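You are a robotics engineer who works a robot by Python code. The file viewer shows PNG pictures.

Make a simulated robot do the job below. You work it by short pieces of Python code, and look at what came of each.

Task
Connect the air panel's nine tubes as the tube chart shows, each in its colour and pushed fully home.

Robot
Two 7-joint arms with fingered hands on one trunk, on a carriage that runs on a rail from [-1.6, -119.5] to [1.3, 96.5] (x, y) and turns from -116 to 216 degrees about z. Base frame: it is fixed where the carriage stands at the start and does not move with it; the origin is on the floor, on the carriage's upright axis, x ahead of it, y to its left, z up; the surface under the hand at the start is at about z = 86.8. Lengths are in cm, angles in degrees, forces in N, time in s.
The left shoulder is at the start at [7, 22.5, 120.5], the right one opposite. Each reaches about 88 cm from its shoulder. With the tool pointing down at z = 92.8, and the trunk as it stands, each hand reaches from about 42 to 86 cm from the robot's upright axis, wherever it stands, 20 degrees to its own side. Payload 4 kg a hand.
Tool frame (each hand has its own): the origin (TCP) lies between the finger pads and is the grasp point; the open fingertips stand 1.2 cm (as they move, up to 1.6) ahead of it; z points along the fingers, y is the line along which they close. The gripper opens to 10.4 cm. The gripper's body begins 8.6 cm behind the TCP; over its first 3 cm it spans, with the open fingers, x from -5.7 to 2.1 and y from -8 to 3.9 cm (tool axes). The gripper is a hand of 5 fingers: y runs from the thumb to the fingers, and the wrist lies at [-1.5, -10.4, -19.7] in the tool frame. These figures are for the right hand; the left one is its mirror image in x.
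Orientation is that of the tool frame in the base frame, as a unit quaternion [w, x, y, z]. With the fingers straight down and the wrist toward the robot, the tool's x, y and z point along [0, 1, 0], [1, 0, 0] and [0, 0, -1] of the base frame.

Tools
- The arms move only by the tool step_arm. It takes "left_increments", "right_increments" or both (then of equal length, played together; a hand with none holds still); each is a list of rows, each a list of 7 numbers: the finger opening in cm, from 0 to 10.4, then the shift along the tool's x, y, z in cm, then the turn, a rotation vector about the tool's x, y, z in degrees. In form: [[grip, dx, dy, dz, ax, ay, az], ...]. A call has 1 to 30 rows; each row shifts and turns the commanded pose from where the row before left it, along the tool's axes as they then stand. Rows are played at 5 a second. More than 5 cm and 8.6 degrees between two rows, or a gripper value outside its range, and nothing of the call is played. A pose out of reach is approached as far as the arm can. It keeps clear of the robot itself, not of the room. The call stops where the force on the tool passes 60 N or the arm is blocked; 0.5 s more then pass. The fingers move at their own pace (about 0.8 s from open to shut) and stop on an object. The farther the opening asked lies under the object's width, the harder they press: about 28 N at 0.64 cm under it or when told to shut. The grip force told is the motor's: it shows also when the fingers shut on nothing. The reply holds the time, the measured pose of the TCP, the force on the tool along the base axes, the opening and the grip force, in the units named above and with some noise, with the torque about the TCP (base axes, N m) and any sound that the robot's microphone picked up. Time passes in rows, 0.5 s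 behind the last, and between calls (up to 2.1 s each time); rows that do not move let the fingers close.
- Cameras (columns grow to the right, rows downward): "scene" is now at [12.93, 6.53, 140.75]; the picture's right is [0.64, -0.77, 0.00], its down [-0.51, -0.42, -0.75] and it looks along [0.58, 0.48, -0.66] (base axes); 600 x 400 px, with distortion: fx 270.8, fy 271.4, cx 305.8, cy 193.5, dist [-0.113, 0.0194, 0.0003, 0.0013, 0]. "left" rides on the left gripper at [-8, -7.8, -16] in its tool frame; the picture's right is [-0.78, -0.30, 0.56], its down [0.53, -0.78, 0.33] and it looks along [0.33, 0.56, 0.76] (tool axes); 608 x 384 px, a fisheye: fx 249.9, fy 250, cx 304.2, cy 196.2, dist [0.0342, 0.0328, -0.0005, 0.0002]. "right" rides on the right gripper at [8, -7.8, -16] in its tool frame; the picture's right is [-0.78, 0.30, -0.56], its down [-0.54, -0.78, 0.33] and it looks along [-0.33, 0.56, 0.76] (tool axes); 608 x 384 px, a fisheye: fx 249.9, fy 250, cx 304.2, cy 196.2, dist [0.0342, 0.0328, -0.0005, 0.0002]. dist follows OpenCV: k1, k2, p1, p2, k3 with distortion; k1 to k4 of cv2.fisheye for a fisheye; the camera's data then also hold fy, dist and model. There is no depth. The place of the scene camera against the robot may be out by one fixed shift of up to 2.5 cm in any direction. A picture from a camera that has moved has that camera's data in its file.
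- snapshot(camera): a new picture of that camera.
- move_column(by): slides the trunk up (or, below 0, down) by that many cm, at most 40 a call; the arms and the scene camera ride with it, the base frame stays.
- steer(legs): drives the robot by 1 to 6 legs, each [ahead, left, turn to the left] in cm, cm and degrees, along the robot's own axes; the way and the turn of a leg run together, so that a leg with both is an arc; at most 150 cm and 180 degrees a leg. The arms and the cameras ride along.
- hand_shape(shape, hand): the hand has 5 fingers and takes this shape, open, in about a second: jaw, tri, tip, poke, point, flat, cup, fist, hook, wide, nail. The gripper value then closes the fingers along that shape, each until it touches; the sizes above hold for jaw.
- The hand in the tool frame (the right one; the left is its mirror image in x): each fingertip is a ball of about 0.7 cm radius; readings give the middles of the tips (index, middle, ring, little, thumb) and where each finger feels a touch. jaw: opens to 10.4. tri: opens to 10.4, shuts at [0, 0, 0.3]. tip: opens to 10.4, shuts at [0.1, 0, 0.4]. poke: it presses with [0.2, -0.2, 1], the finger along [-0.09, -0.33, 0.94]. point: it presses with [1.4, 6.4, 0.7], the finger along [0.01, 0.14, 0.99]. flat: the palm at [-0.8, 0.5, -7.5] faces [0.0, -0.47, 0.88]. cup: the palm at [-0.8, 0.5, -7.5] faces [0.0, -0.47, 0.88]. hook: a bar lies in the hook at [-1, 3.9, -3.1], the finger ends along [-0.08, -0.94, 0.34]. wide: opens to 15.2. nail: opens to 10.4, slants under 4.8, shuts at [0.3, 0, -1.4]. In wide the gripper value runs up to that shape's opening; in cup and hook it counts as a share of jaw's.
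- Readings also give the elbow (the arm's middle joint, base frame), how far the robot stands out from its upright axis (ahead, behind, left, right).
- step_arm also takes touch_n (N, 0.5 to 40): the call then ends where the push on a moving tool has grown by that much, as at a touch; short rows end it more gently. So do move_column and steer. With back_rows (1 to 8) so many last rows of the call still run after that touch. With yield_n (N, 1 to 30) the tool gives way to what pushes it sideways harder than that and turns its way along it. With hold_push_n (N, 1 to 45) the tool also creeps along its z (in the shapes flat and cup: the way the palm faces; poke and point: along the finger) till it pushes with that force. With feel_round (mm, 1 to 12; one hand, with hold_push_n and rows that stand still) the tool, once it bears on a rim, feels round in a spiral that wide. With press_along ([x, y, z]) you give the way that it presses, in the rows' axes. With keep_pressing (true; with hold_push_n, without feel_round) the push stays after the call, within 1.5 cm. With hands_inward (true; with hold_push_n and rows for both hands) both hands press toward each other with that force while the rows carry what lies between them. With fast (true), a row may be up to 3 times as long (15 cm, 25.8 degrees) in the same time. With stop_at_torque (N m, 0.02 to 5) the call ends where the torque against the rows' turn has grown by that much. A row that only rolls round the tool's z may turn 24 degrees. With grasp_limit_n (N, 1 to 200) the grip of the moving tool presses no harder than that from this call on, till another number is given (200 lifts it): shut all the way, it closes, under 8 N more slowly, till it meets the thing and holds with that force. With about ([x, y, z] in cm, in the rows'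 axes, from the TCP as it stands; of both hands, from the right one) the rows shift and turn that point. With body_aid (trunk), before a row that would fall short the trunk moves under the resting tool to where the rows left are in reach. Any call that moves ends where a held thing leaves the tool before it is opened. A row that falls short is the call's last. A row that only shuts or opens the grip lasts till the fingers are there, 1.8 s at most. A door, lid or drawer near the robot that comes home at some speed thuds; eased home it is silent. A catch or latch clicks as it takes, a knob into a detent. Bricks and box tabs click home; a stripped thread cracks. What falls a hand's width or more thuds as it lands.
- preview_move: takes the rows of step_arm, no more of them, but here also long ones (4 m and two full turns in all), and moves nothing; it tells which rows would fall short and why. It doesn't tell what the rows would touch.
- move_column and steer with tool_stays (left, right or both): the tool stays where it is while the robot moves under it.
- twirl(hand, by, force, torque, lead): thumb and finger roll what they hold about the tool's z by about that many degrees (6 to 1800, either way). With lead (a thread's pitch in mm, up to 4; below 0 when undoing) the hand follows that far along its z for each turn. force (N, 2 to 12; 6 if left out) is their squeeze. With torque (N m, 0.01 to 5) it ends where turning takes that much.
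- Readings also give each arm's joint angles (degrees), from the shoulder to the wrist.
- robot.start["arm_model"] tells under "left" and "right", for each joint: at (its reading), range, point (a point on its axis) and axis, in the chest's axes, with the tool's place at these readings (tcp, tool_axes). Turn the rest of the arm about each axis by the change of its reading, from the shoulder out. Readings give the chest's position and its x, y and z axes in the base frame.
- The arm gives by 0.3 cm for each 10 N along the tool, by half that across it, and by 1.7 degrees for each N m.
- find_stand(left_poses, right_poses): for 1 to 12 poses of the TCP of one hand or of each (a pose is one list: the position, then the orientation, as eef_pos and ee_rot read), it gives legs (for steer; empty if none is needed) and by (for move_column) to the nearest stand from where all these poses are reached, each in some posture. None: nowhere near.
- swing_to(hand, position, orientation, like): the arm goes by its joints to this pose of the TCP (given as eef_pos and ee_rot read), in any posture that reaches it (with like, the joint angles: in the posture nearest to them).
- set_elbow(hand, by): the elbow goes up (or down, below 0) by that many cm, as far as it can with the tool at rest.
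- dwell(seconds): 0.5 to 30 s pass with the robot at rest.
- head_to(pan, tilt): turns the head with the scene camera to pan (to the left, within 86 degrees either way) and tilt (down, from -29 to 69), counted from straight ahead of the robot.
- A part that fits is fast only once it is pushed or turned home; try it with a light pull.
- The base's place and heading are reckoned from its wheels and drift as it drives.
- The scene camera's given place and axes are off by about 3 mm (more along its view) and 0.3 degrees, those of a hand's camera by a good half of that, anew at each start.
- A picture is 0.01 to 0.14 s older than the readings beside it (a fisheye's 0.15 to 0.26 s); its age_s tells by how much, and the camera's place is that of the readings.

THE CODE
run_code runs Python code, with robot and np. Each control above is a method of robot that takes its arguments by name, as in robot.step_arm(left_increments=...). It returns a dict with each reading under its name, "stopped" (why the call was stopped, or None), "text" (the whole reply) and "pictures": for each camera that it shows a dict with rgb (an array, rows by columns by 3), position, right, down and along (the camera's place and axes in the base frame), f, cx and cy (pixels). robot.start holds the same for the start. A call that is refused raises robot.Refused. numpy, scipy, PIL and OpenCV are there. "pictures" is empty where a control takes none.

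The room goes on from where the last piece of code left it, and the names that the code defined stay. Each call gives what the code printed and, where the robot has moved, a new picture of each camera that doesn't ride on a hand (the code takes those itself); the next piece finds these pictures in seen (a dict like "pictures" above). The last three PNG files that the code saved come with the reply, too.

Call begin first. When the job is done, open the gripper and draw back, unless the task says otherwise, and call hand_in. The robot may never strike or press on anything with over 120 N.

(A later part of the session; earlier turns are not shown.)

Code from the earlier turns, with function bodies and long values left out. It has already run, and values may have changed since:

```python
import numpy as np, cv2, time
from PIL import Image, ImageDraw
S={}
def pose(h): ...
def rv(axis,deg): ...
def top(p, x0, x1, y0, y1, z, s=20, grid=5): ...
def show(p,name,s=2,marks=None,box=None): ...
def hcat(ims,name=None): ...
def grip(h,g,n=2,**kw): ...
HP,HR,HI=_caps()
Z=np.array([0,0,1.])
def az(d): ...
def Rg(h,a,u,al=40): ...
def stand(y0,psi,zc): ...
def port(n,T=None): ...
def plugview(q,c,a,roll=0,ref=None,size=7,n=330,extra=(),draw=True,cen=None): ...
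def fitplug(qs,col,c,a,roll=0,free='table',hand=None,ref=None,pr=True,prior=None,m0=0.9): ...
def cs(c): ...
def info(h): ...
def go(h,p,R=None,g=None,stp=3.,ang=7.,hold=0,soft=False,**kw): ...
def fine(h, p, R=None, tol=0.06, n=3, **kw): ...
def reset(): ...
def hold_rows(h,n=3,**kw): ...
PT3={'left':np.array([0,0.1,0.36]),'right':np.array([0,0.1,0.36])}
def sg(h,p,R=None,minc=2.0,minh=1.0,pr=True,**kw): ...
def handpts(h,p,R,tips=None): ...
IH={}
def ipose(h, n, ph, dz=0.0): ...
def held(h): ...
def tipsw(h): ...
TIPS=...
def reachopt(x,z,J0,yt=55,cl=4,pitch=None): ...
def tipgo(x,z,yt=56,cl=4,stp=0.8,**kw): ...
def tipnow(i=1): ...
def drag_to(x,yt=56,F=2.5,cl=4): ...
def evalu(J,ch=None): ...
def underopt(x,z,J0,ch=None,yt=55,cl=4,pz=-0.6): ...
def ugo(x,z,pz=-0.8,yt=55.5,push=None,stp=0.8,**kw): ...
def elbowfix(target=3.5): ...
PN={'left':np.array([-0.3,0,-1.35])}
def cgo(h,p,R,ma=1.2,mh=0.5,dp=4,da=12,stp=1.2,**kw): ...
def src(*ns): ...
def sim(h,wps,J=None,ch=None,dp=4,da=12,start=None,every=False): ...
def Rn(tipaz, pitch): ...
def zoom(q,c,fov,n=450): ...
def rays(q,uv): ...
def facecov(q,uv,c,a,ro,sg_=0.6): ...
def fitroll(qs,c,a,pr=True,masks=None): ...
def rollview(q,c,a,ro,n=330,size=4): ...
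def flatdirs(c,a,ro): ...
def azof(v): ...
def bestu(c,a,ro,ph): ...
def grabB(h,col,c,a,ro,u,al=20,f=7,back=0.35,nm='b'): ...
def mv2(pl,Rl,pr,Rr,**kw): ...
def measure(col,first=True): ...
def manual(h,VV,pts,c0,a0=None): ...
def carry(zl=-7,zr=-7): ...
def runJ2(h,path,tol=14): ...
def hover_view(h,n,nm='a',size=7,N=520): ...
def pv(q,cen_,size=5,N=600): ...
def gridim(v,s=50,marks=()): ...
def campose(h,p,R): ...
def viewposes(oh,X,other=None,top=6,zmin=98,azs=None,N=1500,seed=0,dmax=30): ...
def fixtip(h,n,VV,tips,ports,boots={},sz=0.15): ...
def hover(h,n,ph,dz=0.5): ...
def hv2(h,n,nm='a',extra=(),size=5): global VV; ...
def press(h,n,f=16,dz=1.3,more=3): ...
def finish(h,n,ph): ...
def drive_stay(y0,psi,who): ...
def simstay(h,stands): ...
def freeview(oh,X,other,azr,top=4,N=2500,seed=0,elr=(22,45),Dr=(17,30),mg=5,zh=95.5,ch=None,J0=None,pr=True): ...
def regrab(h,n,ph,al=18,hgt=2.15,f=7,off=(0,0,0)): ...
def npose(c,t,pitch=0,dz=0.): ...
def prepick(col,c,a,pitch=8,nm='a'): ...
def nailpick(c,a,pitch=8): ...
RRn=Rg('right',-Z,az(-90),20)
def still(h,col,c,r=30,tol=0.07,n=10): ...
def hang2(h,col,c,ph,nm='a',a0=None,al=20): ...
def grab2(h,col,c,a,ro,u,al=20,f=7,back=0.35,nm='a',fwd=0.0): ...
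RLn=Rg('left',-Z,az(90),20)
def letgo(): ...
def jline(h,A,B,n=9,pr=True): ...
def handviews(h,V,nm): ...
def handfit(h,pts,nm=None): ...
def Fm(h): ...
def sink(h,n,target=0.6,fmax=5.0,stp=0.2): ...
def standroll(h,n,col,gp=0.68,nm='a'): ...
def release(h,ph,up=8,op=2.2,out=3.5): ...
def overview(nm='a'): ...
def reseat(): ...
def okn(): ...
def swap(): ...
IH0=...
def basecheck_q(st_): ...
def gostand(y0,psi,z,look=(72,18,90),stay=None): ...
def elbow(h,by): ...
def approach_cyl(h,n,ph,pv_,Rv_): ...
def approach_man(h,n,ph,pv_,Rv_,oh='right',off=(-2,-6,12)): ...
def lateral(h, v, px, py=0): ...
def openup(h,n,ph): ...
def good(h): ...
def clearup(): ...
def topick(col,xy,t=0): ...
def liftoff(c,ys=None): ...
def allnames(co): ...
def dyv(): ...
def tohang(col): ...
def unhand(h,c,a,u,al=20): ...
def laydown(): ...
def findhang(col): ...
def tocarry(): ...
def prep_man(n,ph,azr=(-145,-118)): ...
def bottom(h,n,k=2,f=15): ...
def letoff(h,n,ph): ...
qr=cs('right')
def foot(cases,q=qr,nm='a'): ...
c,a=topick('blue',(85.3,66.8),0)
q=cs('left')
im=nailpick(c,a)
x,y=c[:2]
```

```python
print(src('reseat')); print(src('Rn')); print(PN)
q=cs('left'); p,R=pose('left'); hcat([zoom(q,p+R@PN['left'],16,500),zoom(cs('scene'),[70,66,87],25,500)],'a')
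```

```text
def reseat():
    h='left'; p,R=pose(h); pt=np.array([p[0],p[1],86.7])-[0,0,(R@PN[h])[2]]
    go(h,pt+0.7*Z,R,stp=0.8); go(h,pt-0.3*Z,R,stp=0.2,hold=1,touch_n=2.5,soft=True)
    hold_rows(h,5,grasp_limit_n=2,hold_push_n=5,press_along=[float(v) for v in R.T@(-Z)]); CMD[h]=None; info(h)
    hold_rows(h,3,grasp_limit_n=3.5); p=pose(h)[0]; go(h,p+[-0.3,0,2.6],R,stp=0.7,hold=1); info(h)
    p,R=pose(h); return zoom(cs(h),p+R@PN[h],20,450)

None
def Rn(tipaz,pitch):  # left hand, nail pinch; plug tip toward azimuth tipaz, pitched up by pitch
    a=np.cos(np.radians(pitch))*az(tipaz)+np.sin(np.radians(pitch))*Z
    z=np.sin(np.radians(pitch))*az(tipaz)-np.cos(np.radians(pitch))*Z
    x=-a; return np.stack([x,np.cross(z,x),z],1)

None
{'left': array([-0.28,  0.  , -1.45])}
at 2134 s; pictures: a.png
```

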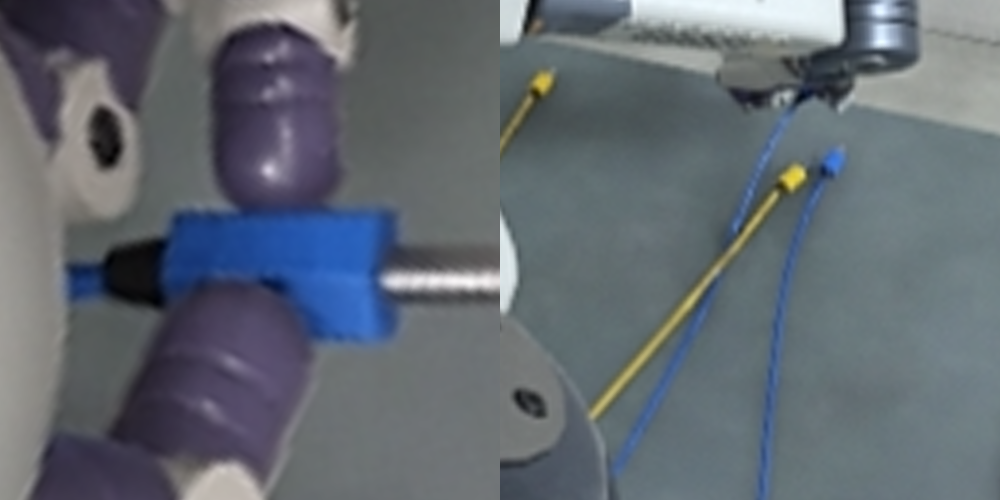

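```python
p,R=npose(c+[-0.5,0.5,0],azof(a),8,2.5); cgo('left',p,R,dp=10,da=25,stp=1.0); okn()
im=reseat(); okn(); hcat([im,zoom(cs('scene'),[74,66,88],40,450)],'a')
```

```text
at [84.68 67.54 87.42] [ 55.  58. -68.  45.  46. -82. 122.] [15.9, 2.0]
  left w 0.71 gf 3.5 F [0.4, 0.0, 0.1] tips [-0.29, 0.96, -1.26] [-0.35, -1.38, -1.51] touch [[-0.19, 0.47, -1.04], None, None, None, [-0.25, -0.73, -1.07]]
STOP stopped in row 3 (left hand): the force on the tool changed by as much as was asked; the commanded pose now lies on the row's line, as far along as the tool got
  left w 0.79 gf 2.3 F [-1.2, 0.2, 4.4] tips [-0.25, 1.01, -1.3] [-0.41, -1.38, -1.54] touch [[-0.19, 0.46, -1.03], None, None, None, [-0.2, -0.86, -1.24]]
  left w 0.64 gf 3.0 F [-0.3, -0.4, 0.8] tips [-0.37, 0.98, -1.3] [-0.41, -1.38, -1.54] touch [[-0.22, 0.46, -0.97], None, None, None, [-0.35, -0.74, -1.04]]
  left w 0.64 gf 3.0 F [-0.3, -0.4, 0.8] tips [-0.37, 0.98, -1.3] [-0.41, -1.38, -1.54] touch [[-0.22, 0.46, -0.97], None, None, None, [-0.35, -0.74, -1.04]]
at 2141 s; pictures: scene, a.png
```

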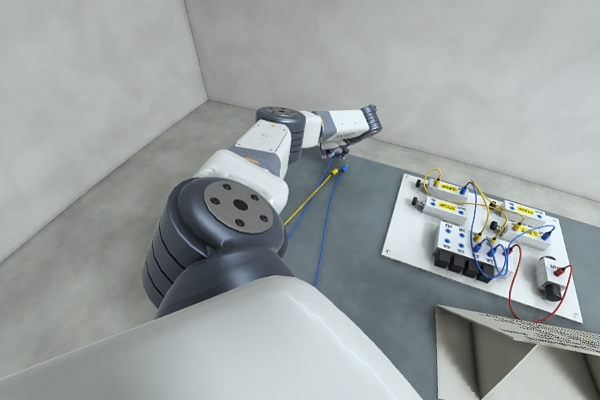

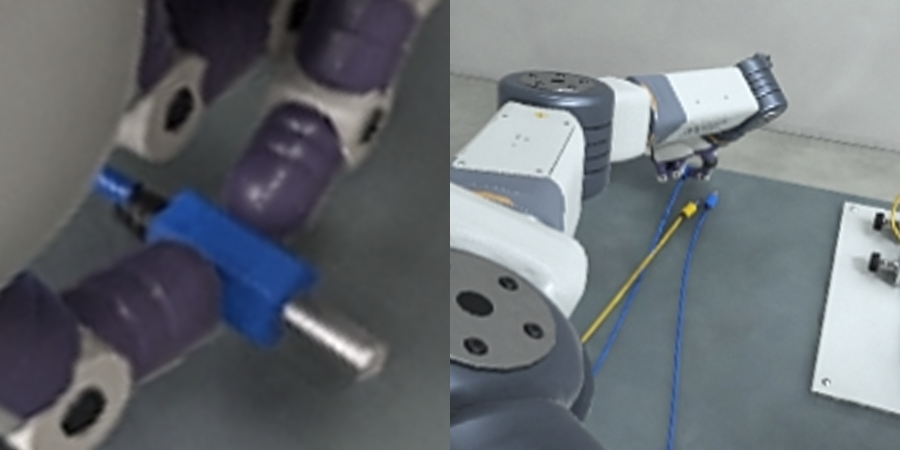

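```python
h='left'; p,R=pose(h); pt=np.array([p[0],p[1],86.7])-[0,0,(R@PN[h])[2]]
go(h,pt+0.7*Z,R,stp=0.8); go(h,pt,R,stp=0.2,hold=1,touch_n=2.5,soft=True); grip(h,2.5,3,grasp_limit_n=5); reset()
p,R=pose(h); c=p+R@PN[h]; c[2]=86.65
def npose(c,t,pitch=0,dz=0.,roll=-6):
    R=Rn(t,pitch)@rv(np.array([1.,0,0]),roll); return np.array([c[0],c[1],86.7+dz])-R@PN['left'],R
p,R=npose(c,azof(a),8,2.6); go(h,p,R,stp=0.8,hold=2); fine(h,p,R,n=1); q2=cs(h)
c,a,ro=fitplug([q2],'blue',c,a,m0=0.6); print(S['left_fingertips'] if 'left_fingertips' in S else [k for k in S if 'left' in k])
hcat([plugview(q2,c,a,ro,n=400,size=9)],'a')
```

```text
STOP stopped in row 3 (left hand): the force on the tool changed by as much as was asked; the commanded pose now lies on the row's line, as far along as the tool got
plug [84.64 67.2  86.65] a [ 0.99 -0.11 -0.  ] az -6.1 el -0.0 roll 0 rms 0.107 dil [0.4]
[[-0.29, 2.0, -1.32], [0.85, -0.34, -4.77], [2.44, -0.77, -5.63], [3.57, -0.77, -6.18], [-0.24, -1.98, -1.52]]
at 2147 s; pictures: scene, a.png
```

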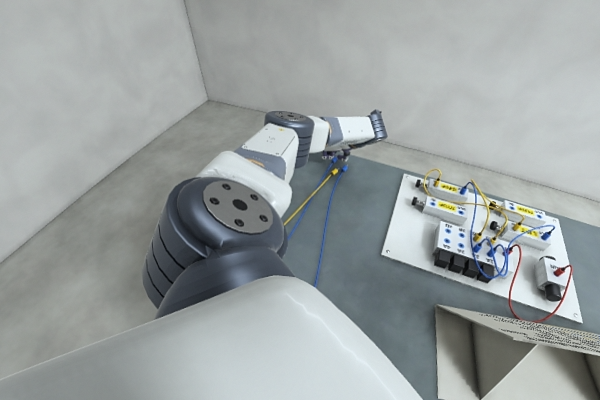

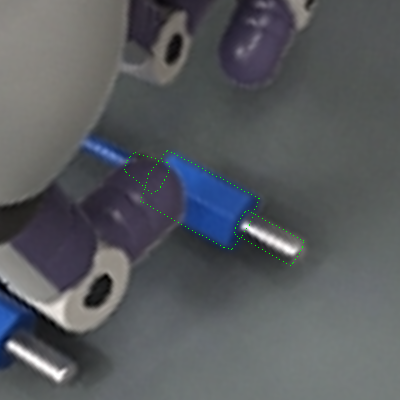

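```python
p,R=pose(h); T=np.array(S['left_fingertips']); print((p+T@R.T)[[0,4]])
im=nailpick(c,a); okn(); hcat([im],'a')
```

```text
[[84.65 69.55 89.36]
 [84.23 65.59 89.12]]
STOP stopped in row 7 (left hand): the force on the tool changed by as much as was asked; the commanded pose now lies on the row's line, as far along as the tool got
  down z 0.44699121940776654 [-0.9, 0.2, 0.6]
  left w 0.94 gf 5.0 F [-0.7, -0.7, 2.5] tips [-0.35, 1.13, -1.44] [-0.28, -1.32, -1.55] touch [[-0.28, 0.6, -1.19], None, None, None, [-0.19, -0.76, -1.23]]
  left w 0.84 gf 5.2 F [0.2, -0.3, -0.1] tips [-0.29, 0.99, -1.39] [-0.31, -1.34, -1.49] touch [[-0.03, 0.5, -1.01], None, None, None, [-0.25, -0.77, -1.14]]
  left w 0.78 gf 3.8 F [0.1, -0.1, 0.2] tips [-0.41, 1.0, -1.42] [-0.27, -1.42, -1.55] touch [[-0.07, 0.49, -0.88], None, None, None, [-0.38, -0.92, -1.11]]
at 2156 s; pictures: scene, a.png
```

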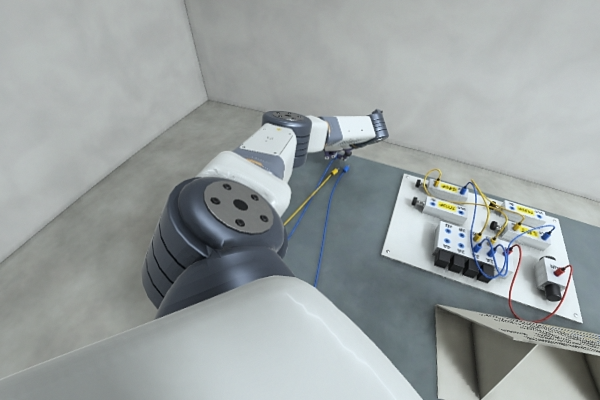

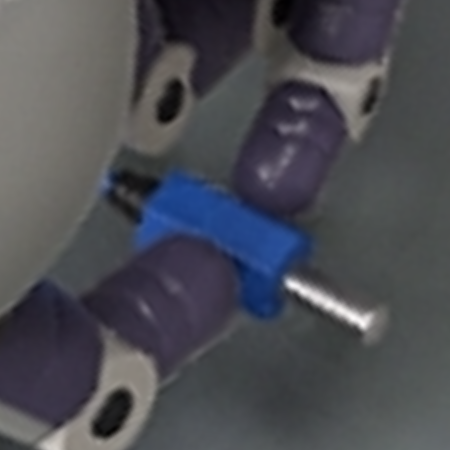

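```python
def npose(c,t,pitch=0,dz=0.,roll=-3):
    R=Rn(t,pitch)@rv(np.array([1.,0,0]),roll); return np.array([c[0],c[1],86.7+dz])-R@PN['left'],R
x,y=c[:2]; ims=[]
for w in [([x-3,y-1,94],Rn(-22,25)),([x-7,y-2,102],Rn(-40,38))]:
    cgo('left',*w,dp=10,da=25,stp=1.2); okn(); ims.append(zoom(cs('scene'),[64,68,90],55,560))
hcat(ims,'a')
```

```text
at [81.72 66.26 93.94] [ 43.  80. -65.  86.  38. -72. 140.] [20.5, 8.7]
  left w 0.79 gf 3.2 F [0.4, 0.0, -0.6] tips [-0.41, 1.0, -1.42] [-0.2, -1.47, -1.48] touch [[-0.07, 0.5, -0.94], None, None, None, [-0.3, -0.8, -1.13]]
  at [ 77.86  65.26 101.99] [ 40. 101. -68. 108.  29. -51. 150.] [25.8, 16.1]
  left w 0.75 gf 4.1 F [-0.3, -0.7, 0.4] tips [-0.38, 0.99, -1.32] [-0.29, -1.28, -1.55] touch [[-0.21, 0.49, -0.96], None, None, None, [-0.24, -0.83, -1.01]]
at 2160 s; pictures: scene, a.png
```

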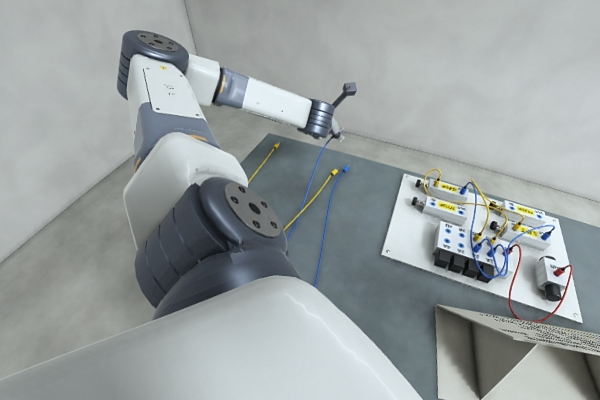

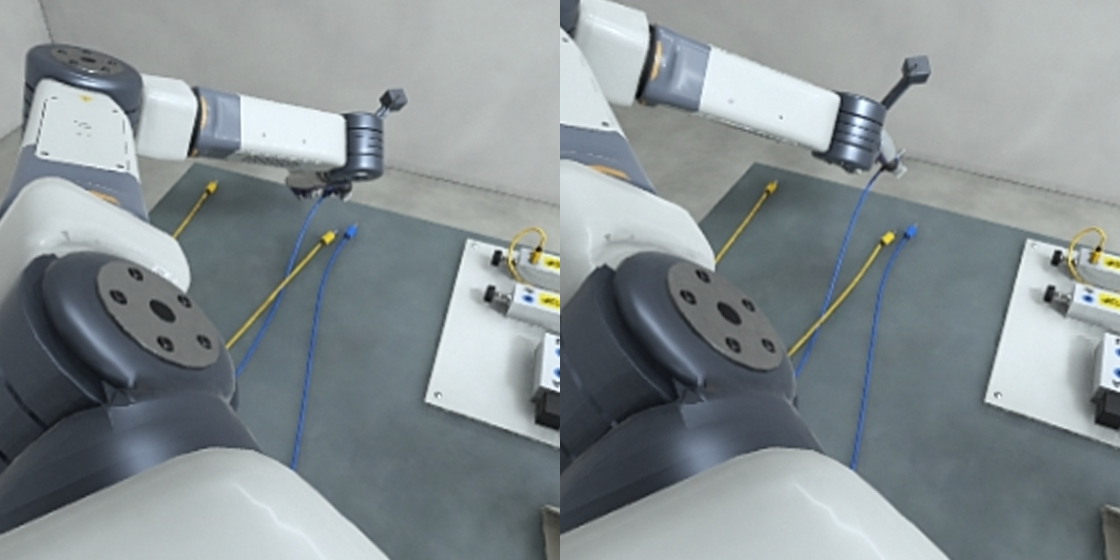

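```python
ys=min(y-1.5,90); gostand(ys,-29,135,look=(60,y-4,100),stay='left'); okn(); ims=[show(cs('scene'),None,1.0)]
for w in [([69,y-3,114],Rn(-62,50)),([63,y-3,124],Rn(-78,60))]:
    cgo('left',*w,dp=10,da=25,stp=1.2); okn(); ims.append(show(cs('scene'),None,1.0))
hcat(ims,'a')
```

```text
base clr 13.1
base [  0.82  47.2  -29.1 ] chest [0.65, 47.09, 134.81]
base [  0.64  65.97 -29.6 ] chest [0.78, 65.82, 134.77]
  left w 0.75 gf 3.1 F [0.5, -1.8, -0.6] tips [-0.38, 0.99, -1.32] [-0.29, -1.28, -1.55] touch [[-0.03, 0.45, -0.92], None, None, None, [-0.19, -0.8, -0.98]]
  at [ 69.02  64.3  114.03] [ 50.  70. -62. 120.  18. -62. 138.] [27.6, 26.8]
  left w 0.75 gf 3.3 F [0.1, 0.2, -0.8] tips [-0.38, 0.99, -1.32] [-0.29, -1.28, -1.55] touch [[-0.09, 0.52, -0.91], None, None, None, [-0.15, -0.83, -1.05]]
  at [ 63.06  64.22 123.99] [ 52.  86. -56. 131.  31. -42. 134.] [25.4, 25.3]
  left w 0.75 gf 3.3 F [0.6, 0.1, 0.4] tips [-0.38, 0.99, -1.32] [-0.29, -1.28, -1.55] touch [[-0.12, 0.54, -0.92], None, None, None, [-0.24, -0.81, -1.03]]
at 2179 s; pictures: scene, a.png
```

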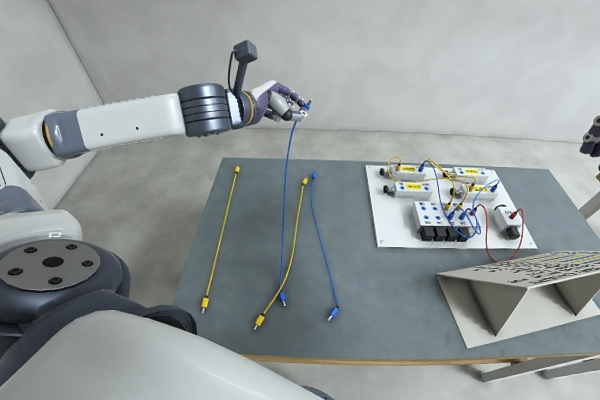

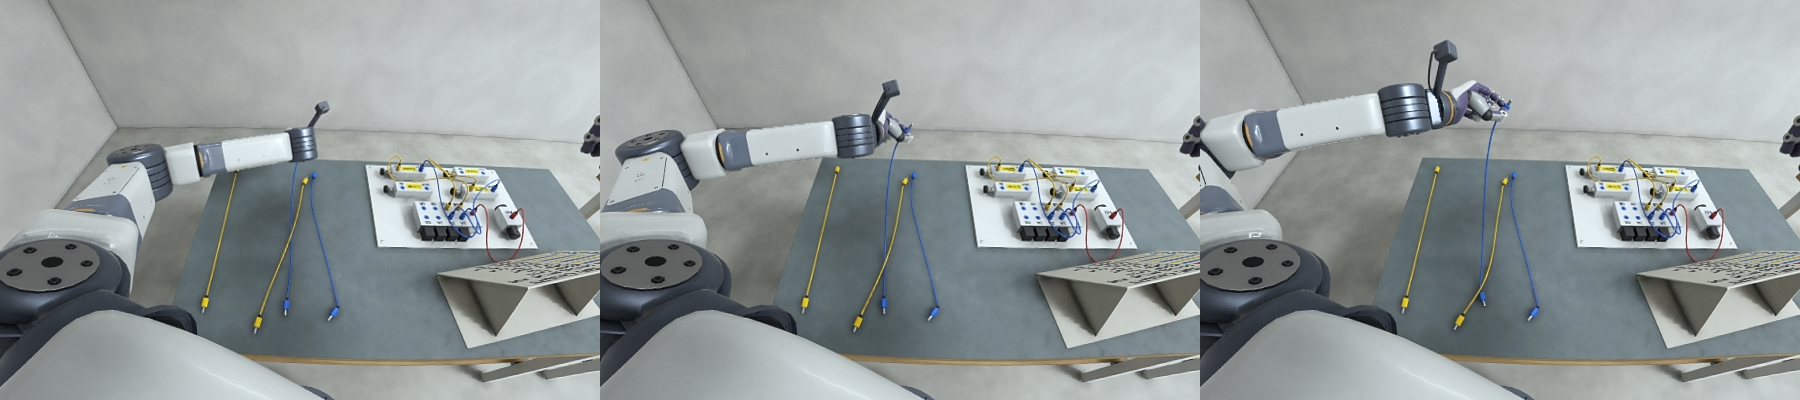

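```python
ims=[]
for w in [([62,y-1,129],Rn(-78,61)),([60,y-1,134],Rn(-79,64)),([59,y-2,140],Rn(-79,66))]:
    cgo('left',*w,dp=10,da=25,stp=0.6); okn(); ims.append(zoom(cs('scene'),[52,68,90],60,560))
hcat(ims,'a')
```

```text
at [ 61.93  66.22 128.86] [ 56.  92. -51. 133.  44. -42. 128.] [25.0, 24.9]
  left w 0.75 gf 3.4 F [0.4, -0.6, 0.2] tips [-0.38, 0.99, -1.32] [-0.29, -1.28, -1.55] touch [[-0.06, 0.47, -0.97], None, None, None, [-0.23, -0.83, -1.01]]
  at [ 59.99  66.37 133.97] [ 60.  94. -46. 135.  53. -44. 126.] [23.5, 23.3]
  left w 0.75 gf 3.9 F [0.0, -0.4, 0.1] tips [-0.38, 0.99, -1.32] [-0.29, -1.28, -1.55] touch [[-0.17, 0.43, -0.92], None, None, None, [-0.19, -0.8, -1.0]]
  at [ 58.94  65.08 139.84] [ 65.  88. -38. 134.  62. -54. 122.] [22.1, 22.0]
  left w 0.75 gf 3.5 F [1.0, -0.3, -1.1] tips [-0.38, 0.99, -1.32] [-0.29, -1.28, -1.55] touch [[-0.08, 0.52, -0.91], None, None, None, [-0.18, -0.81, -0.99]]
at 2188 s; pictures: scene, a.png
```

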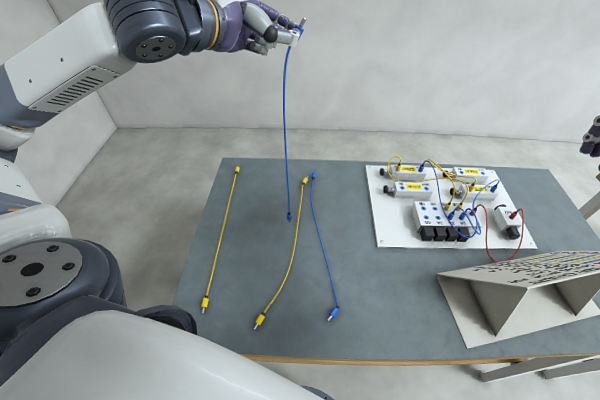

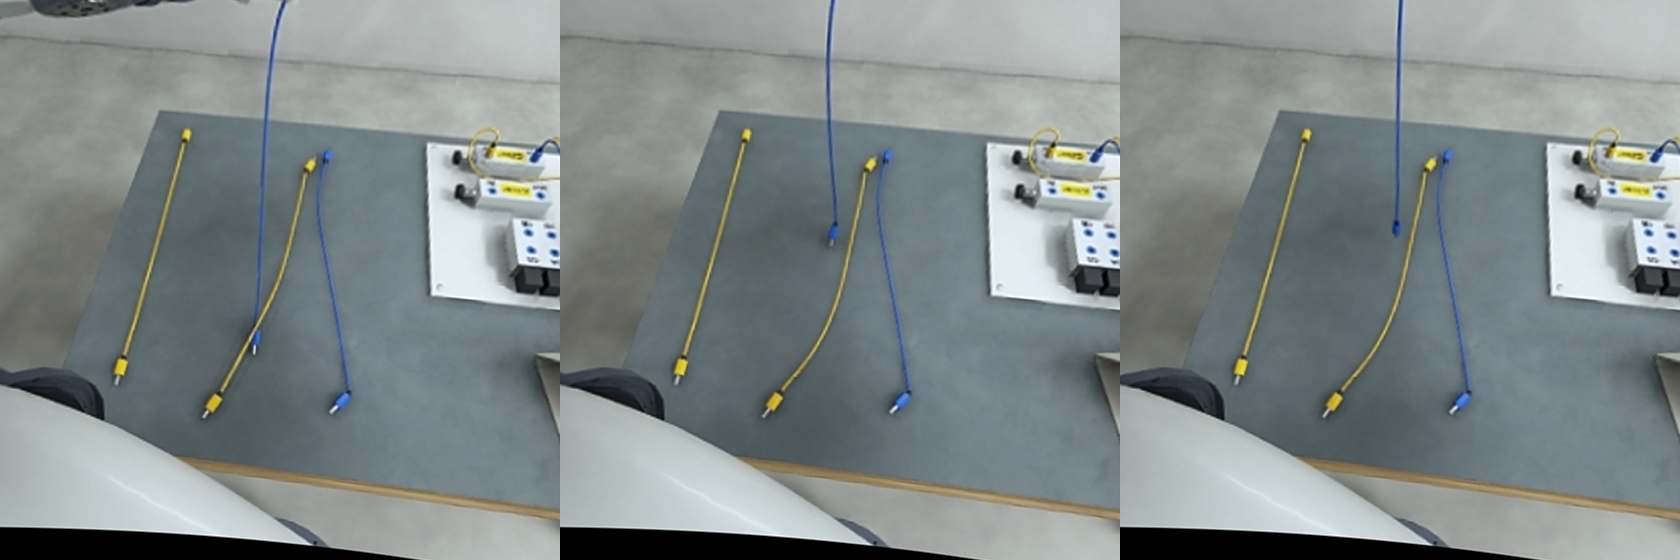

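```python
cgo('left',[59,62,146],Rn(-80,69),dp=10,da=25,stp=0.8); okn()
gostand(74,-29,135,look=(60,70,100)); okn(); print(pose('left')[0],dyv())
c,a,ro,Q=tohang('blue')
```

```text
at [ 58.87  62.01 145.91] [ 74.  75. -36. 130.  63. -67. 120.] [21.6, 21.4]
  left w 0.75 gf 3.0 F [0.1, 0.1, -0.9] tips [-0.38, 0.99, -1.32] [-0.29, -1.28, -1.55] touch [[-0.06, 0.5, -0.88], None, None, None, [-0.24, -0.78, -1.01]]
  base clr 20.3
base [  0.91  74.02 -28.7 ] chest [0.94, 73.87, 135.48]
  left w 0.75 gf 3.4 F [-0.6, 0.3, 0.3] tips [-0.38, 0.99, -1.32] [-0.29, -1.28, -1.55] touch [[-0.06, 0.46, -0.86], None, None, None, [-0.22, -0.75, -0.97]]
[ 59.    70.58 145.81] [ 0.   18.73  0.  ]
  at [ 58.84  67.61 151.9 ] [ 85.  62. -37. 122.  63. -78. 118.] [21.1, 21.0]
  left w 0.75 gf 3.6 F [0.0, -0.4, 0.1] tips [-0.38, 0.99, -1.32] [-0.29, -1.28, -1.55] touch [[-0.15, 0.52, -0.9], None, None, None, [-0.15, -0.8, -0.96]]
  swing px 0.3
  rough [ 58.2   70.63 104.28] [1.07, 0.83]
plug [ 58.24  70.6  104.81] a [ 0.01  0.01 -1.  ] az 34.6 el -89.2 roll 26 rms 0.129 dil [ 0.1  -0.35 -0.03]
   view 0 n 319 best 30.0 contrast 1.35
   view 1 n 124 best 30.0 contrast 1.88
   view 2 n 242 best 30.0 contrast 1.21
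  flats toward [-90, -30]
at 2216 s; pictures: scene, a.png
```

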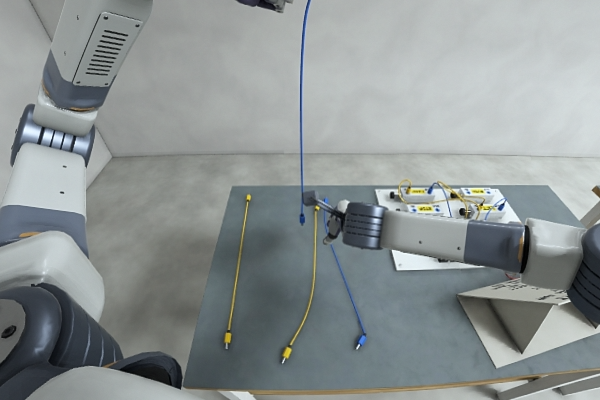

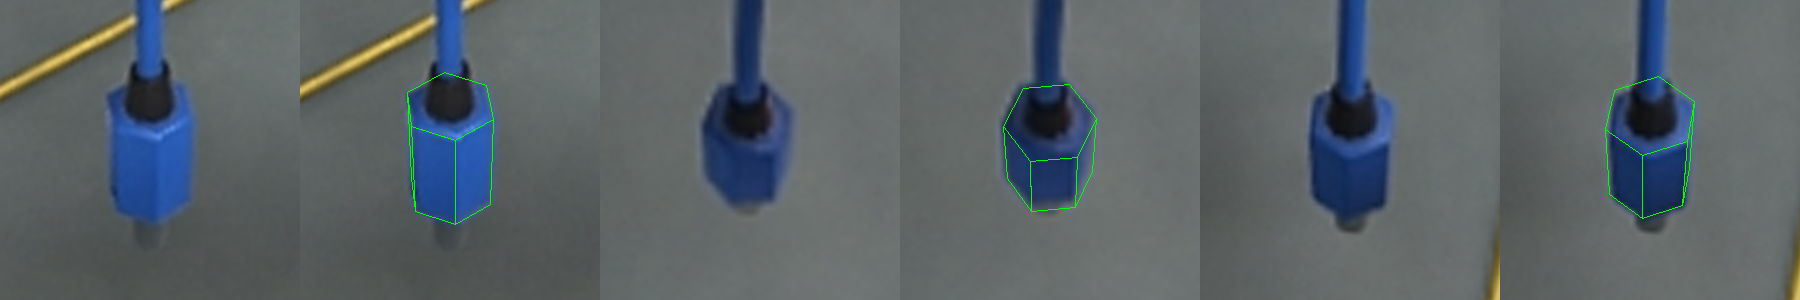

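```python
u=bestu(c,a,ro,-90)[0]; print(azof(u)); grab2('right','blue',c,a,ro,u,fwd=0.03)
```

```text
-90.0
   [ 58.1  65.4 105.4] err 0.0 marg 24 arm 15.9 chart hand 16.8 table [  89.    1. -110.   81. -118.   35. -103.]
   [ 58.1  70.4 105.5] err 0.0 marg 18 arm 18.1 chart hand 18.1 table [  88.   -5. -109.   78. -121.   38.  -98.]
  correction [-0.04  0.1   0.  ]
  right w 0.64 gf 5.7 F [0.5, 1.2, 0.4] tips [0.9, 1.07, 0.34] [0.04, -1.24, 0.23] touch [[0.62, 0.78, 0.23], [-0.52, 0.56, 0.62], None, None, [0.15, -0.64, 0.37]]
at 2226 s; pictures: scene, a.png
```

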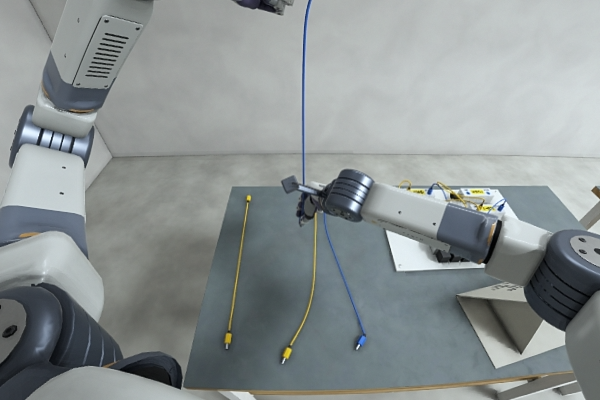

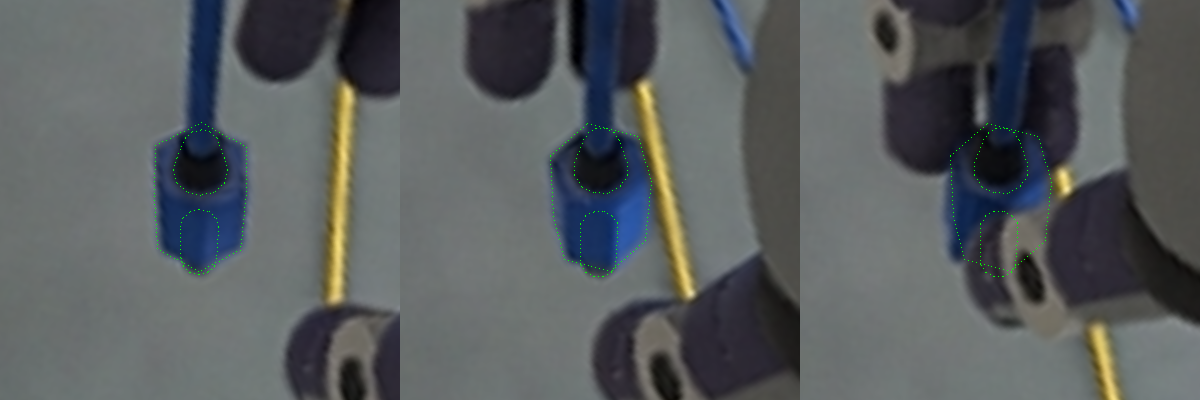

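```python
sg('right',dyv()+[58,44,112],RRn); info('right'); laydown(); hcat([show(cs('left'),None,1.2)],'a')
```

```text
right at [ 57.8  62.9 112.2] arm clr 14.8 chart marg 30 [  83.    8.  -91.   84. -117.   51. -117.]
  right w 0.71 gf 6.9 F [0.4, 0.8, -0.6] tips [0.79, 1.16, 0.41] [0.08, -1.08, 0.26] touch [[0.59, 0.7, 0.32], [-0.44, 0.64, 0.57], None, None, [0.05, -0.67, 0.42]]
  left w 0.75 gf 3.8 F [-0.2, 0.7, 0.4] tips [-0.38, 0.99, -1.32] [-0.29, -1.28, -1.55] touch [[-0.07, 0.51, -0.85], None, None, None, [-0.16, -0.87, -0.95]]
  right w 0.61 gf 6.6 F [-0.5, 0.8, -0.5] tips [0.95, 1.17, 0.41] [0.11, -1.14, 0.28] touch [[0.68, 0.73, 0.31], [-0.53, 0.46, 0.53], None, None, [0.19, -0.51, 0.38]]
  right at [ 60.8  64.6 135.8] arm clr 28.7 chart marg 22 [ 107.   -1.  -81.   67.  -90.   65. -130.]
  right w 0.61 gf 7.5 F [0.4, 0.6, 0.5] tips [0.95, 1.17, 0.41] [0.11, -1.14, 0.28] touch [[0.68, 0.68, 0.32], [-0.65, 0.66, 0.41], None, None, [0.17, -0.51, 0.47]]
  left at [ 64.1  80.7 106.7] arm clr 33.8 table marg 26 [ 47.  81. -63. 118.  43. -51.  88.]
at 2261 s; pictures: scene, b.png, a.png
```

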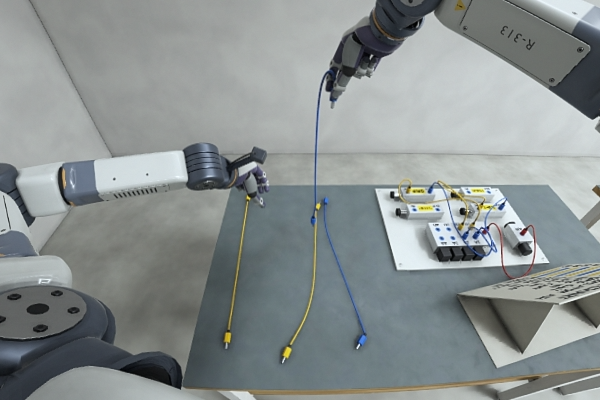

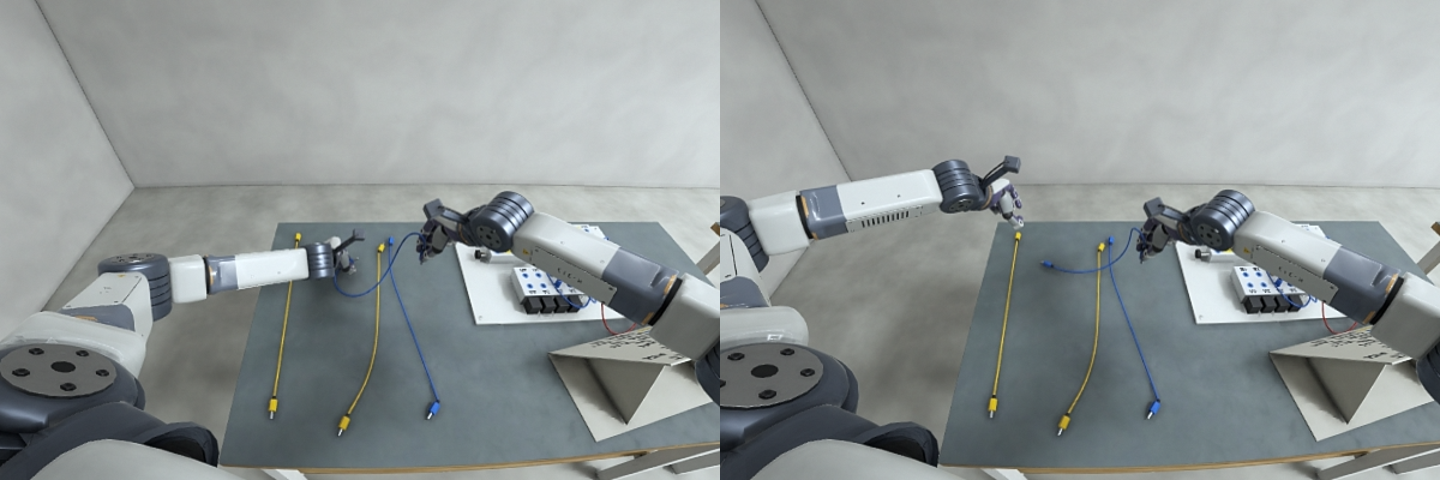

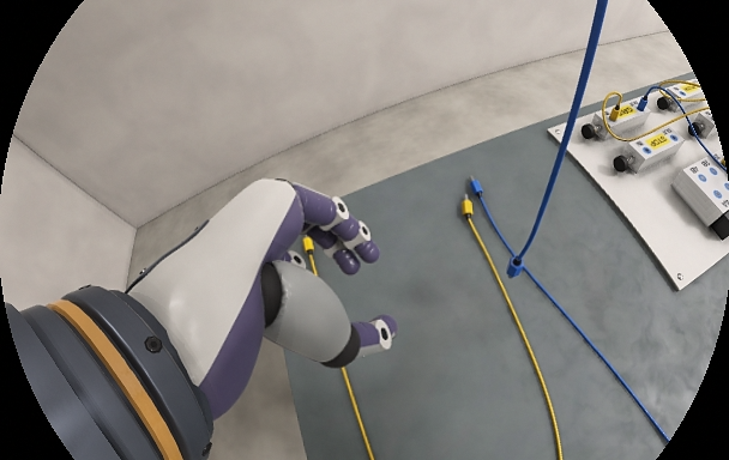

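```python
c=findhang('blue'); print(c); c,a,ro,Q=hang2('left','blue',c,90)
```

```text
[64.85 67.51 95.78]
  rough [64.63 67.77 95.96] [1.28, 1.09]
plug [64.85 67.58 96.11] a [ 0.03  0.04 -1.  ] az 56.3 el -87.5 roll 4 rms 0.224 dil [-0.42 -0.2  -0.36]
   view 0 n 384 best 9.0 contrast 2.51
   view 1 n 161 best 6.0 contrast 1.78
   view 2 n 271 best 57.0 contrast 2.69
  flats toward [114, 54]
at 2268 s; pictures: scene, a.png
```

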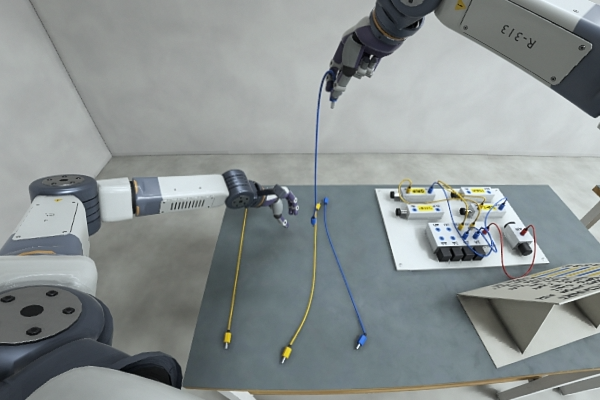

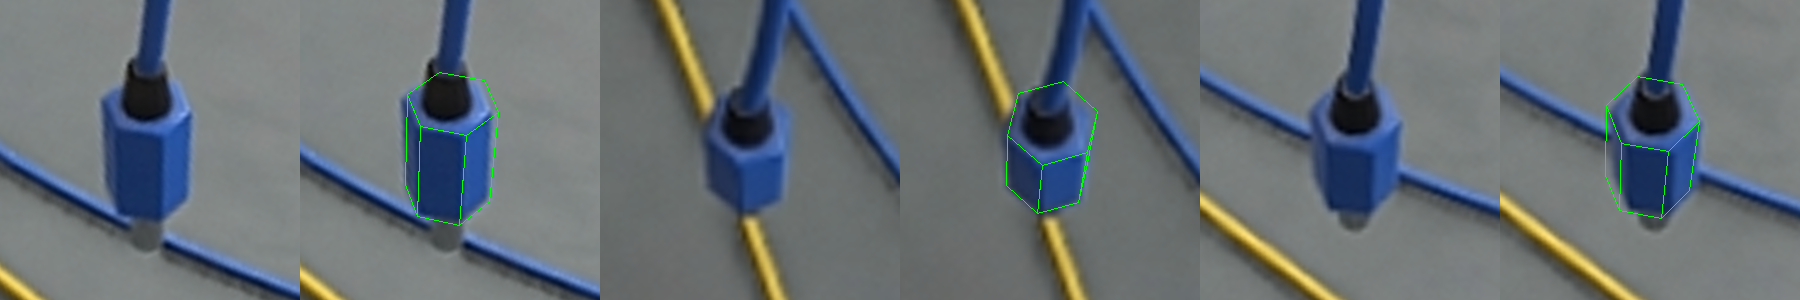

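```python
u=bestu(c,a,ro,90)[0]; grab2('left','blue',c,a,ro,u,fwd=-0.06); hold_rows('left',2,grasp_limit_n=5); info('left')
```

```text
[62.7 72.1 96.9] err 0.0 marg 33 arm 22.1 table hand 7.8 table [ 41.  53. -66. 111.  15. -82. 118.]
   [64.7 67.6 96.8] err 0.0 marg 32 arm 23.6 table hand 9.6 table [ 45.  45. -67. 103.  15. -83. 115.]
  correction [ 0.02  0.03 -0.  ]
  left w 0.66 gf 5.8 F [-0.5, 0.1, -0.2] tips [-0.84, 0.96, 0.4] [-0.12, -1.23, 0.33] touch [[-0.58, 0.48, 0.26], [0.59, 0.49, 0.55], None, None, [0.14, -0.72, 0.33]]
  left w 0.57 gf 5.3 F [0.4, 0.7, 0.3] tips [-0.84, 0.96, 0.4] [0.04, -1.23, 0.31] touch [[-0.52, 0.51, 0.3], [0.7, 0.4, 0.55], None, None, [0.11, -0.76, 0.35]]
at 2280 s; pictures: scene, a.png
```

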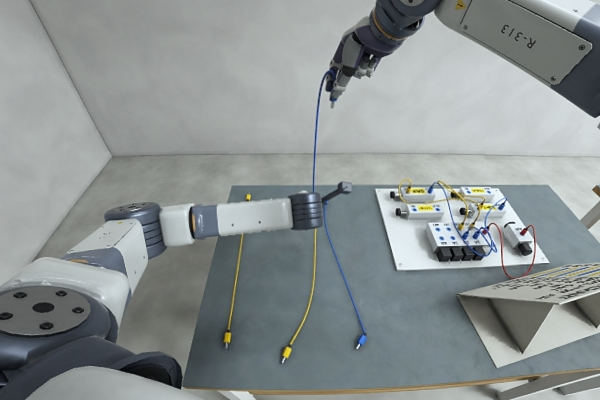

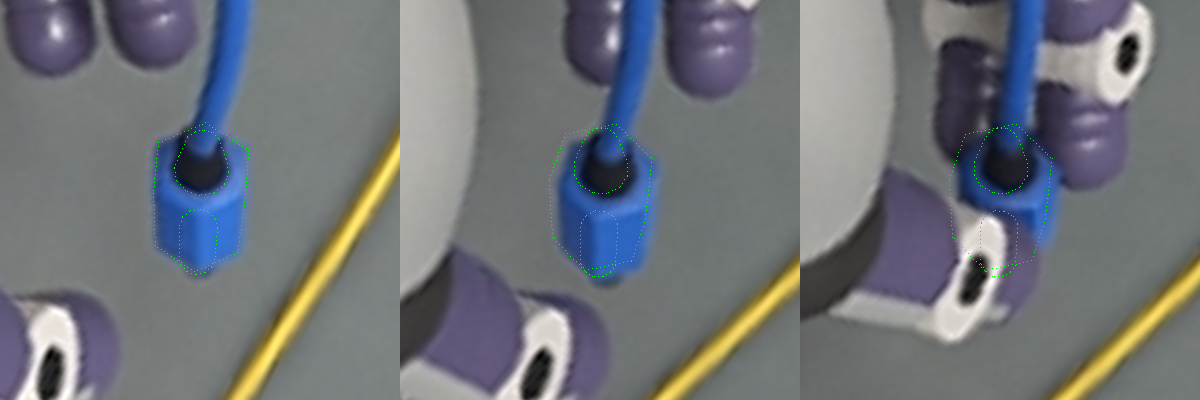

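```python
tocarry()
n='STOPOUT'; ph=-85
for stn in [(30,10,134),(24,15,134),(34,10,134),(20,20,134),(28,5,134)]:
    ch=stand(*stn); print(stn)
    X=port(n)+[0,8,0]
    sim('right',[ipose('right',X,ph,14),ipose('right',X,ph,4),ipose('right',n,ph,4),ipose('right',n,ph,-1.4)],ch=ch,start=ipose('right',X+[-10,-8,0],ph,30))
    sim('left',[(port(n)+[-3,26,20],Rg('left',-Z,az(102),50)),(port(n)+[-3,18.5,13],Rg('left',-Z,az(102),50))],ch=ch,start=(port(n)+[-14,22,30],RLn))
```

```text
left w 0.58 gf 5.0 F [-0.6, 0.1, 0.9] tips [-0.9, 0.78, 0.39] [0.04, -1.23, 0.31] touch [[-0.66, 0.4, 0.25], [0.51, 0.52, 0.37], None, None, [0.17, -0.61, 0.29]]
  right w 0.55 gf 7.0 F [1.0, -0.5, 0.0] tips [0.96, 1.11, 0.36] [0.13, -0.79, 0.18] touch [[0.74, 0.95, 0.3], [-0.52, 0.6, 0.58], None, None, [0.11, -0.18, 0.26]]
(30, 10, 134)
[ 73.   33.5 107.6] arm 13.7 hand 15.8 marg 39 err 0.00 [  86.   29.  -99.   78. -125.   45. -104.] elbow [ 44.  -0. 131.] wrist [ 62.  25. 125.]
[73.  33.5 97.6] arm 9.4 hand 5.8 marg 30 err 0.00 [  76.   26. -101.   70. -134.   37. -100.] elbow [ 43.   2. 126.] wrist [ 62.  25. 115.]
[73.  25.5 97.6] arm 9.5 hand 5.8 marg 31 err 0.00 [  77.   36. -102.   75. -131.   33. -104.] elbow [ 42.  -4. 127.] wrist [ 62.  17. 115.]
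[73.  25.5 92.2] arm 6.9 hand 0.4 marg 29 err 0.00 [  71.   33. -102.   69. -135.   28. -102.] elbow [ 42.  -3. 124.] wrist [ 62.  17. 110.]
[ 70.2  51.7 110.3] arm 19.9 hand 22.0 marg 49 err 0.00 [ 57.  31. -52.  72.  77. -41.  41.] elbow [ 26.  74. 119.] wrist [ 57.  65. 122.]
[ 70.2  44.2 103.3] arm 17.2 hand 12.3 marg 46 err 0.00 [ 52.  23. -56.  69.  67. -33.  47.] elbow [ 27.  70. 115.] wrist [ 57.  58. 115.]
(24, 15, 134)
[ 73.   33.5 107.6] arm 14.0 hand 15.8 marg 37 err 0.00 [  86.   28.  -99.   77. -127.   48.  -98.] elbow [ 46.  -2. 132.] wrist [ 62.  25. 125.]
[73.  33.5 97.6] arm 9.9 hand 5.8 marg 28 err 0.00 [  77.   25. -101.   69. -136.   40.  -93.] elbow [ 46.  -0. 126.] wrist [ 62.  25. 115.]
[73.  25.5 97.6] arm 10.0 hand 5.8 marg 27 err 0.00 [  77.   36. -102.   77. -136.   37.  -95.] elbow [ 44.  -7. 127.] wrist [ 62.  17. 115.]
[73.  25.5 92.2] arm 7.7 hand 0.4 marg 23 err 0.00 [  72.   33. -103.   70. -141.   32.  -93.] elbow [ 44.  -5. 124.] wrist [ 62.  17. 110.]
[ 70.2  51.7 110.3] arm 19.0 hand 22.0 marg 48 err 0.00 [ 60.  25. -49.  59.  86. -45.  24.] elbow [ 25.  67. 119.] wrist [ 57.  65. 122.]
[ 70.2  44.2 103.3] arm 16.6 hand 12.3 marg 42 err 0.00 [ 55.  19. -53.  59.  79. -36.  28.] elbow [ 25.  64. 116.] wrist [ 57.  58. 115.]
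(34, 10, 134)
[ 73.   33.5 107.6] arm 13.6 hand 15.8 marg 38 err 0.00 [  85.   35.  -98.   81. -124.   44. -107.] elbow [ 43.   0. 131.] wrist [ 62.  25. 125.]
[73.  33.5 97.6] arm 9.4 hand 5.8 marg 31 err 0.00 [  76.   31. -100.   73. -133.   36. -102.] elbow [ 43.   2. 126.] wrist [ 62.  25. 115.]
[73.  25.5 97.6] arm 9.5 hand 5.8 marg 32 err 0.00 [  77.   41. -102.   77. -128.   30. -109.] elbow [ 40.  -3. 127.] wrist [ 62.  17. 115.]
[73.  25.5 92.2] arm 6.9 hand 0.4 marg 31 err 0.00 [  71.   38. -102.   70. -133.   25. -107.] elbow [ 41.  -2. 125.] wrist [ 62.  17. 110.]
[ 70.2  51.7 110.3] arm 19.3 hand 22.0 marg 49 err 0.00 [ 57.  29. -54.  74.  70. -40.  48.] elbow [ 27.  77. 118.] wrist [ 57.  65. 122.]
[ 70.2  44.2 103.3] arm 16.4 hand 12.3 marg 43 err 0.00 [ 53.  20. -58.  69.  59. -33.  55.] elbow [ 28.  72. 115.] wrist [ 57.  58. 115.]
(20, 20, 134)
[ 73.   33.5 107.6] arm 14.2 hand 15.8 marg 35 err 0.00 [  86.   30. -100.   78. -129.   50.  -94.] elbow [ 48.  -3. 132.] wrist [ 62.  25. 125.]
[73.  33.5 97.6] arm 10.6 hand 5.8 marg 26 err 0.00 [  77.   27. -102.   70. -138.   42.  -88.] elbow [ 48.  -1. 127.] wrist [ 62.  25. 115.]
[73.  25.5 97.6] arm 10.7 hand 5.8 marg 25 err 0.00 [  77.   39. -103.   79. -139.   39.  -89.] elbow [ 47.  -8. 128.] wrist [ 62.  17. 115.]
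[73.  25.5 92.2] arm 8.3 hand 0.4 marg 19 err 0.00 [  72.   35. -103.   73. -145.   35.  -86.] elbow [ 46.  -7. 125.] wrist [ 62.  17. 110.]
[ 70.2  51.7 110.3] arm 17.9 hand 22.0 marg 40 err 0.00 [ 65.  17. -48.  44.  91. -49.  11.] elbow [ 25.  62. 121.] wrist [ 57.  65. 122.]
[ 70.2  44.2 103.3] arm 15.7 hand 12.3 marg 35 err 0.00 [ 58.  12. -51.  46.  87. -40.  14.] elbow [ 25.  59. 117.] wrist [ 57.  58. 115.]
(28, 5, 134)
[ 73.   33.5 107.6] arm 13.4 hand 15.8 marg 41 err 0.00 [  86.   18.  -99.   69. -122.   44. -108.] elbow [ 43.   0. 131.] wrist [ 62.  25. 125.]
[73.  33.5 97.6] arm 8.9 hand 5.8 marg 35 err 0.00 [  77.   14. -101.   60. -129.   36. -104.] elbow [ 42.   2. 126.] wrist [ 62.  25. 115.]
[73.  25.5 97.6] arm 8.9 hand 5.8 marg 35 err 0.00 [  77.   26. -102.   68. -127.   33. -108.] elbow [ 41.  -4. 127.] wrist [ 62.  17. 115.]
[73.  25.5 92.2] arm 6.0 hand 0.4 marg 33 err 0.00 [  72.   22. -103.   61. -131.   27. -107.] elbow [ 41.  -2. 124.] wrist [ 62.  17. 110.]
[ 70.2  51.7 110.3] arm 21.8 hand 22.0 marg 45 err 0.00 [ 54.  41. -50.  76.  80. -40.  40.] elbow [ 26.  74. 119.] wrist [ 57.  65. 122.]
[ 70.2  44.2 103.3] arm 19.3 hand 12.3 marg 56 err 0.00 [ 50.  33. -54.  74.  68. -32.  48.] elbow [ 27.  70. 116.] wrist [ 57.  58. 115.]
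at 2286 s; pictures: scene
```

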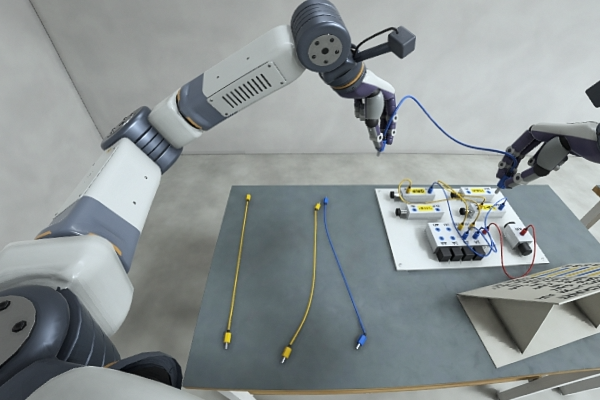

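```python
ql=cs('left'); qr=cs('right'); info('right')
hcat([plugview(qr,*held('right'),0,n=450,size=8),plugview(ql,*held('right'),0,n=450,size=14),plugview(ql,*held('left'),0,n=450,size=8)],'a'); hcat([show(ql,None,1.2),show(qr,None,1.2)],'b')
```

```text
right w 0.55 gf 7.0 F [1.0, -0.5, 0.0] tips [0.96, 1.11, 0.36] [0.13, -0.79, 0.18] touch [[0.74, 0.95, 0.3], [-0.52, 0.6, 0.58], None, None, [0.11, -0.18, 0.26]]
at 2286 s; pictures: a.png, b.png
```

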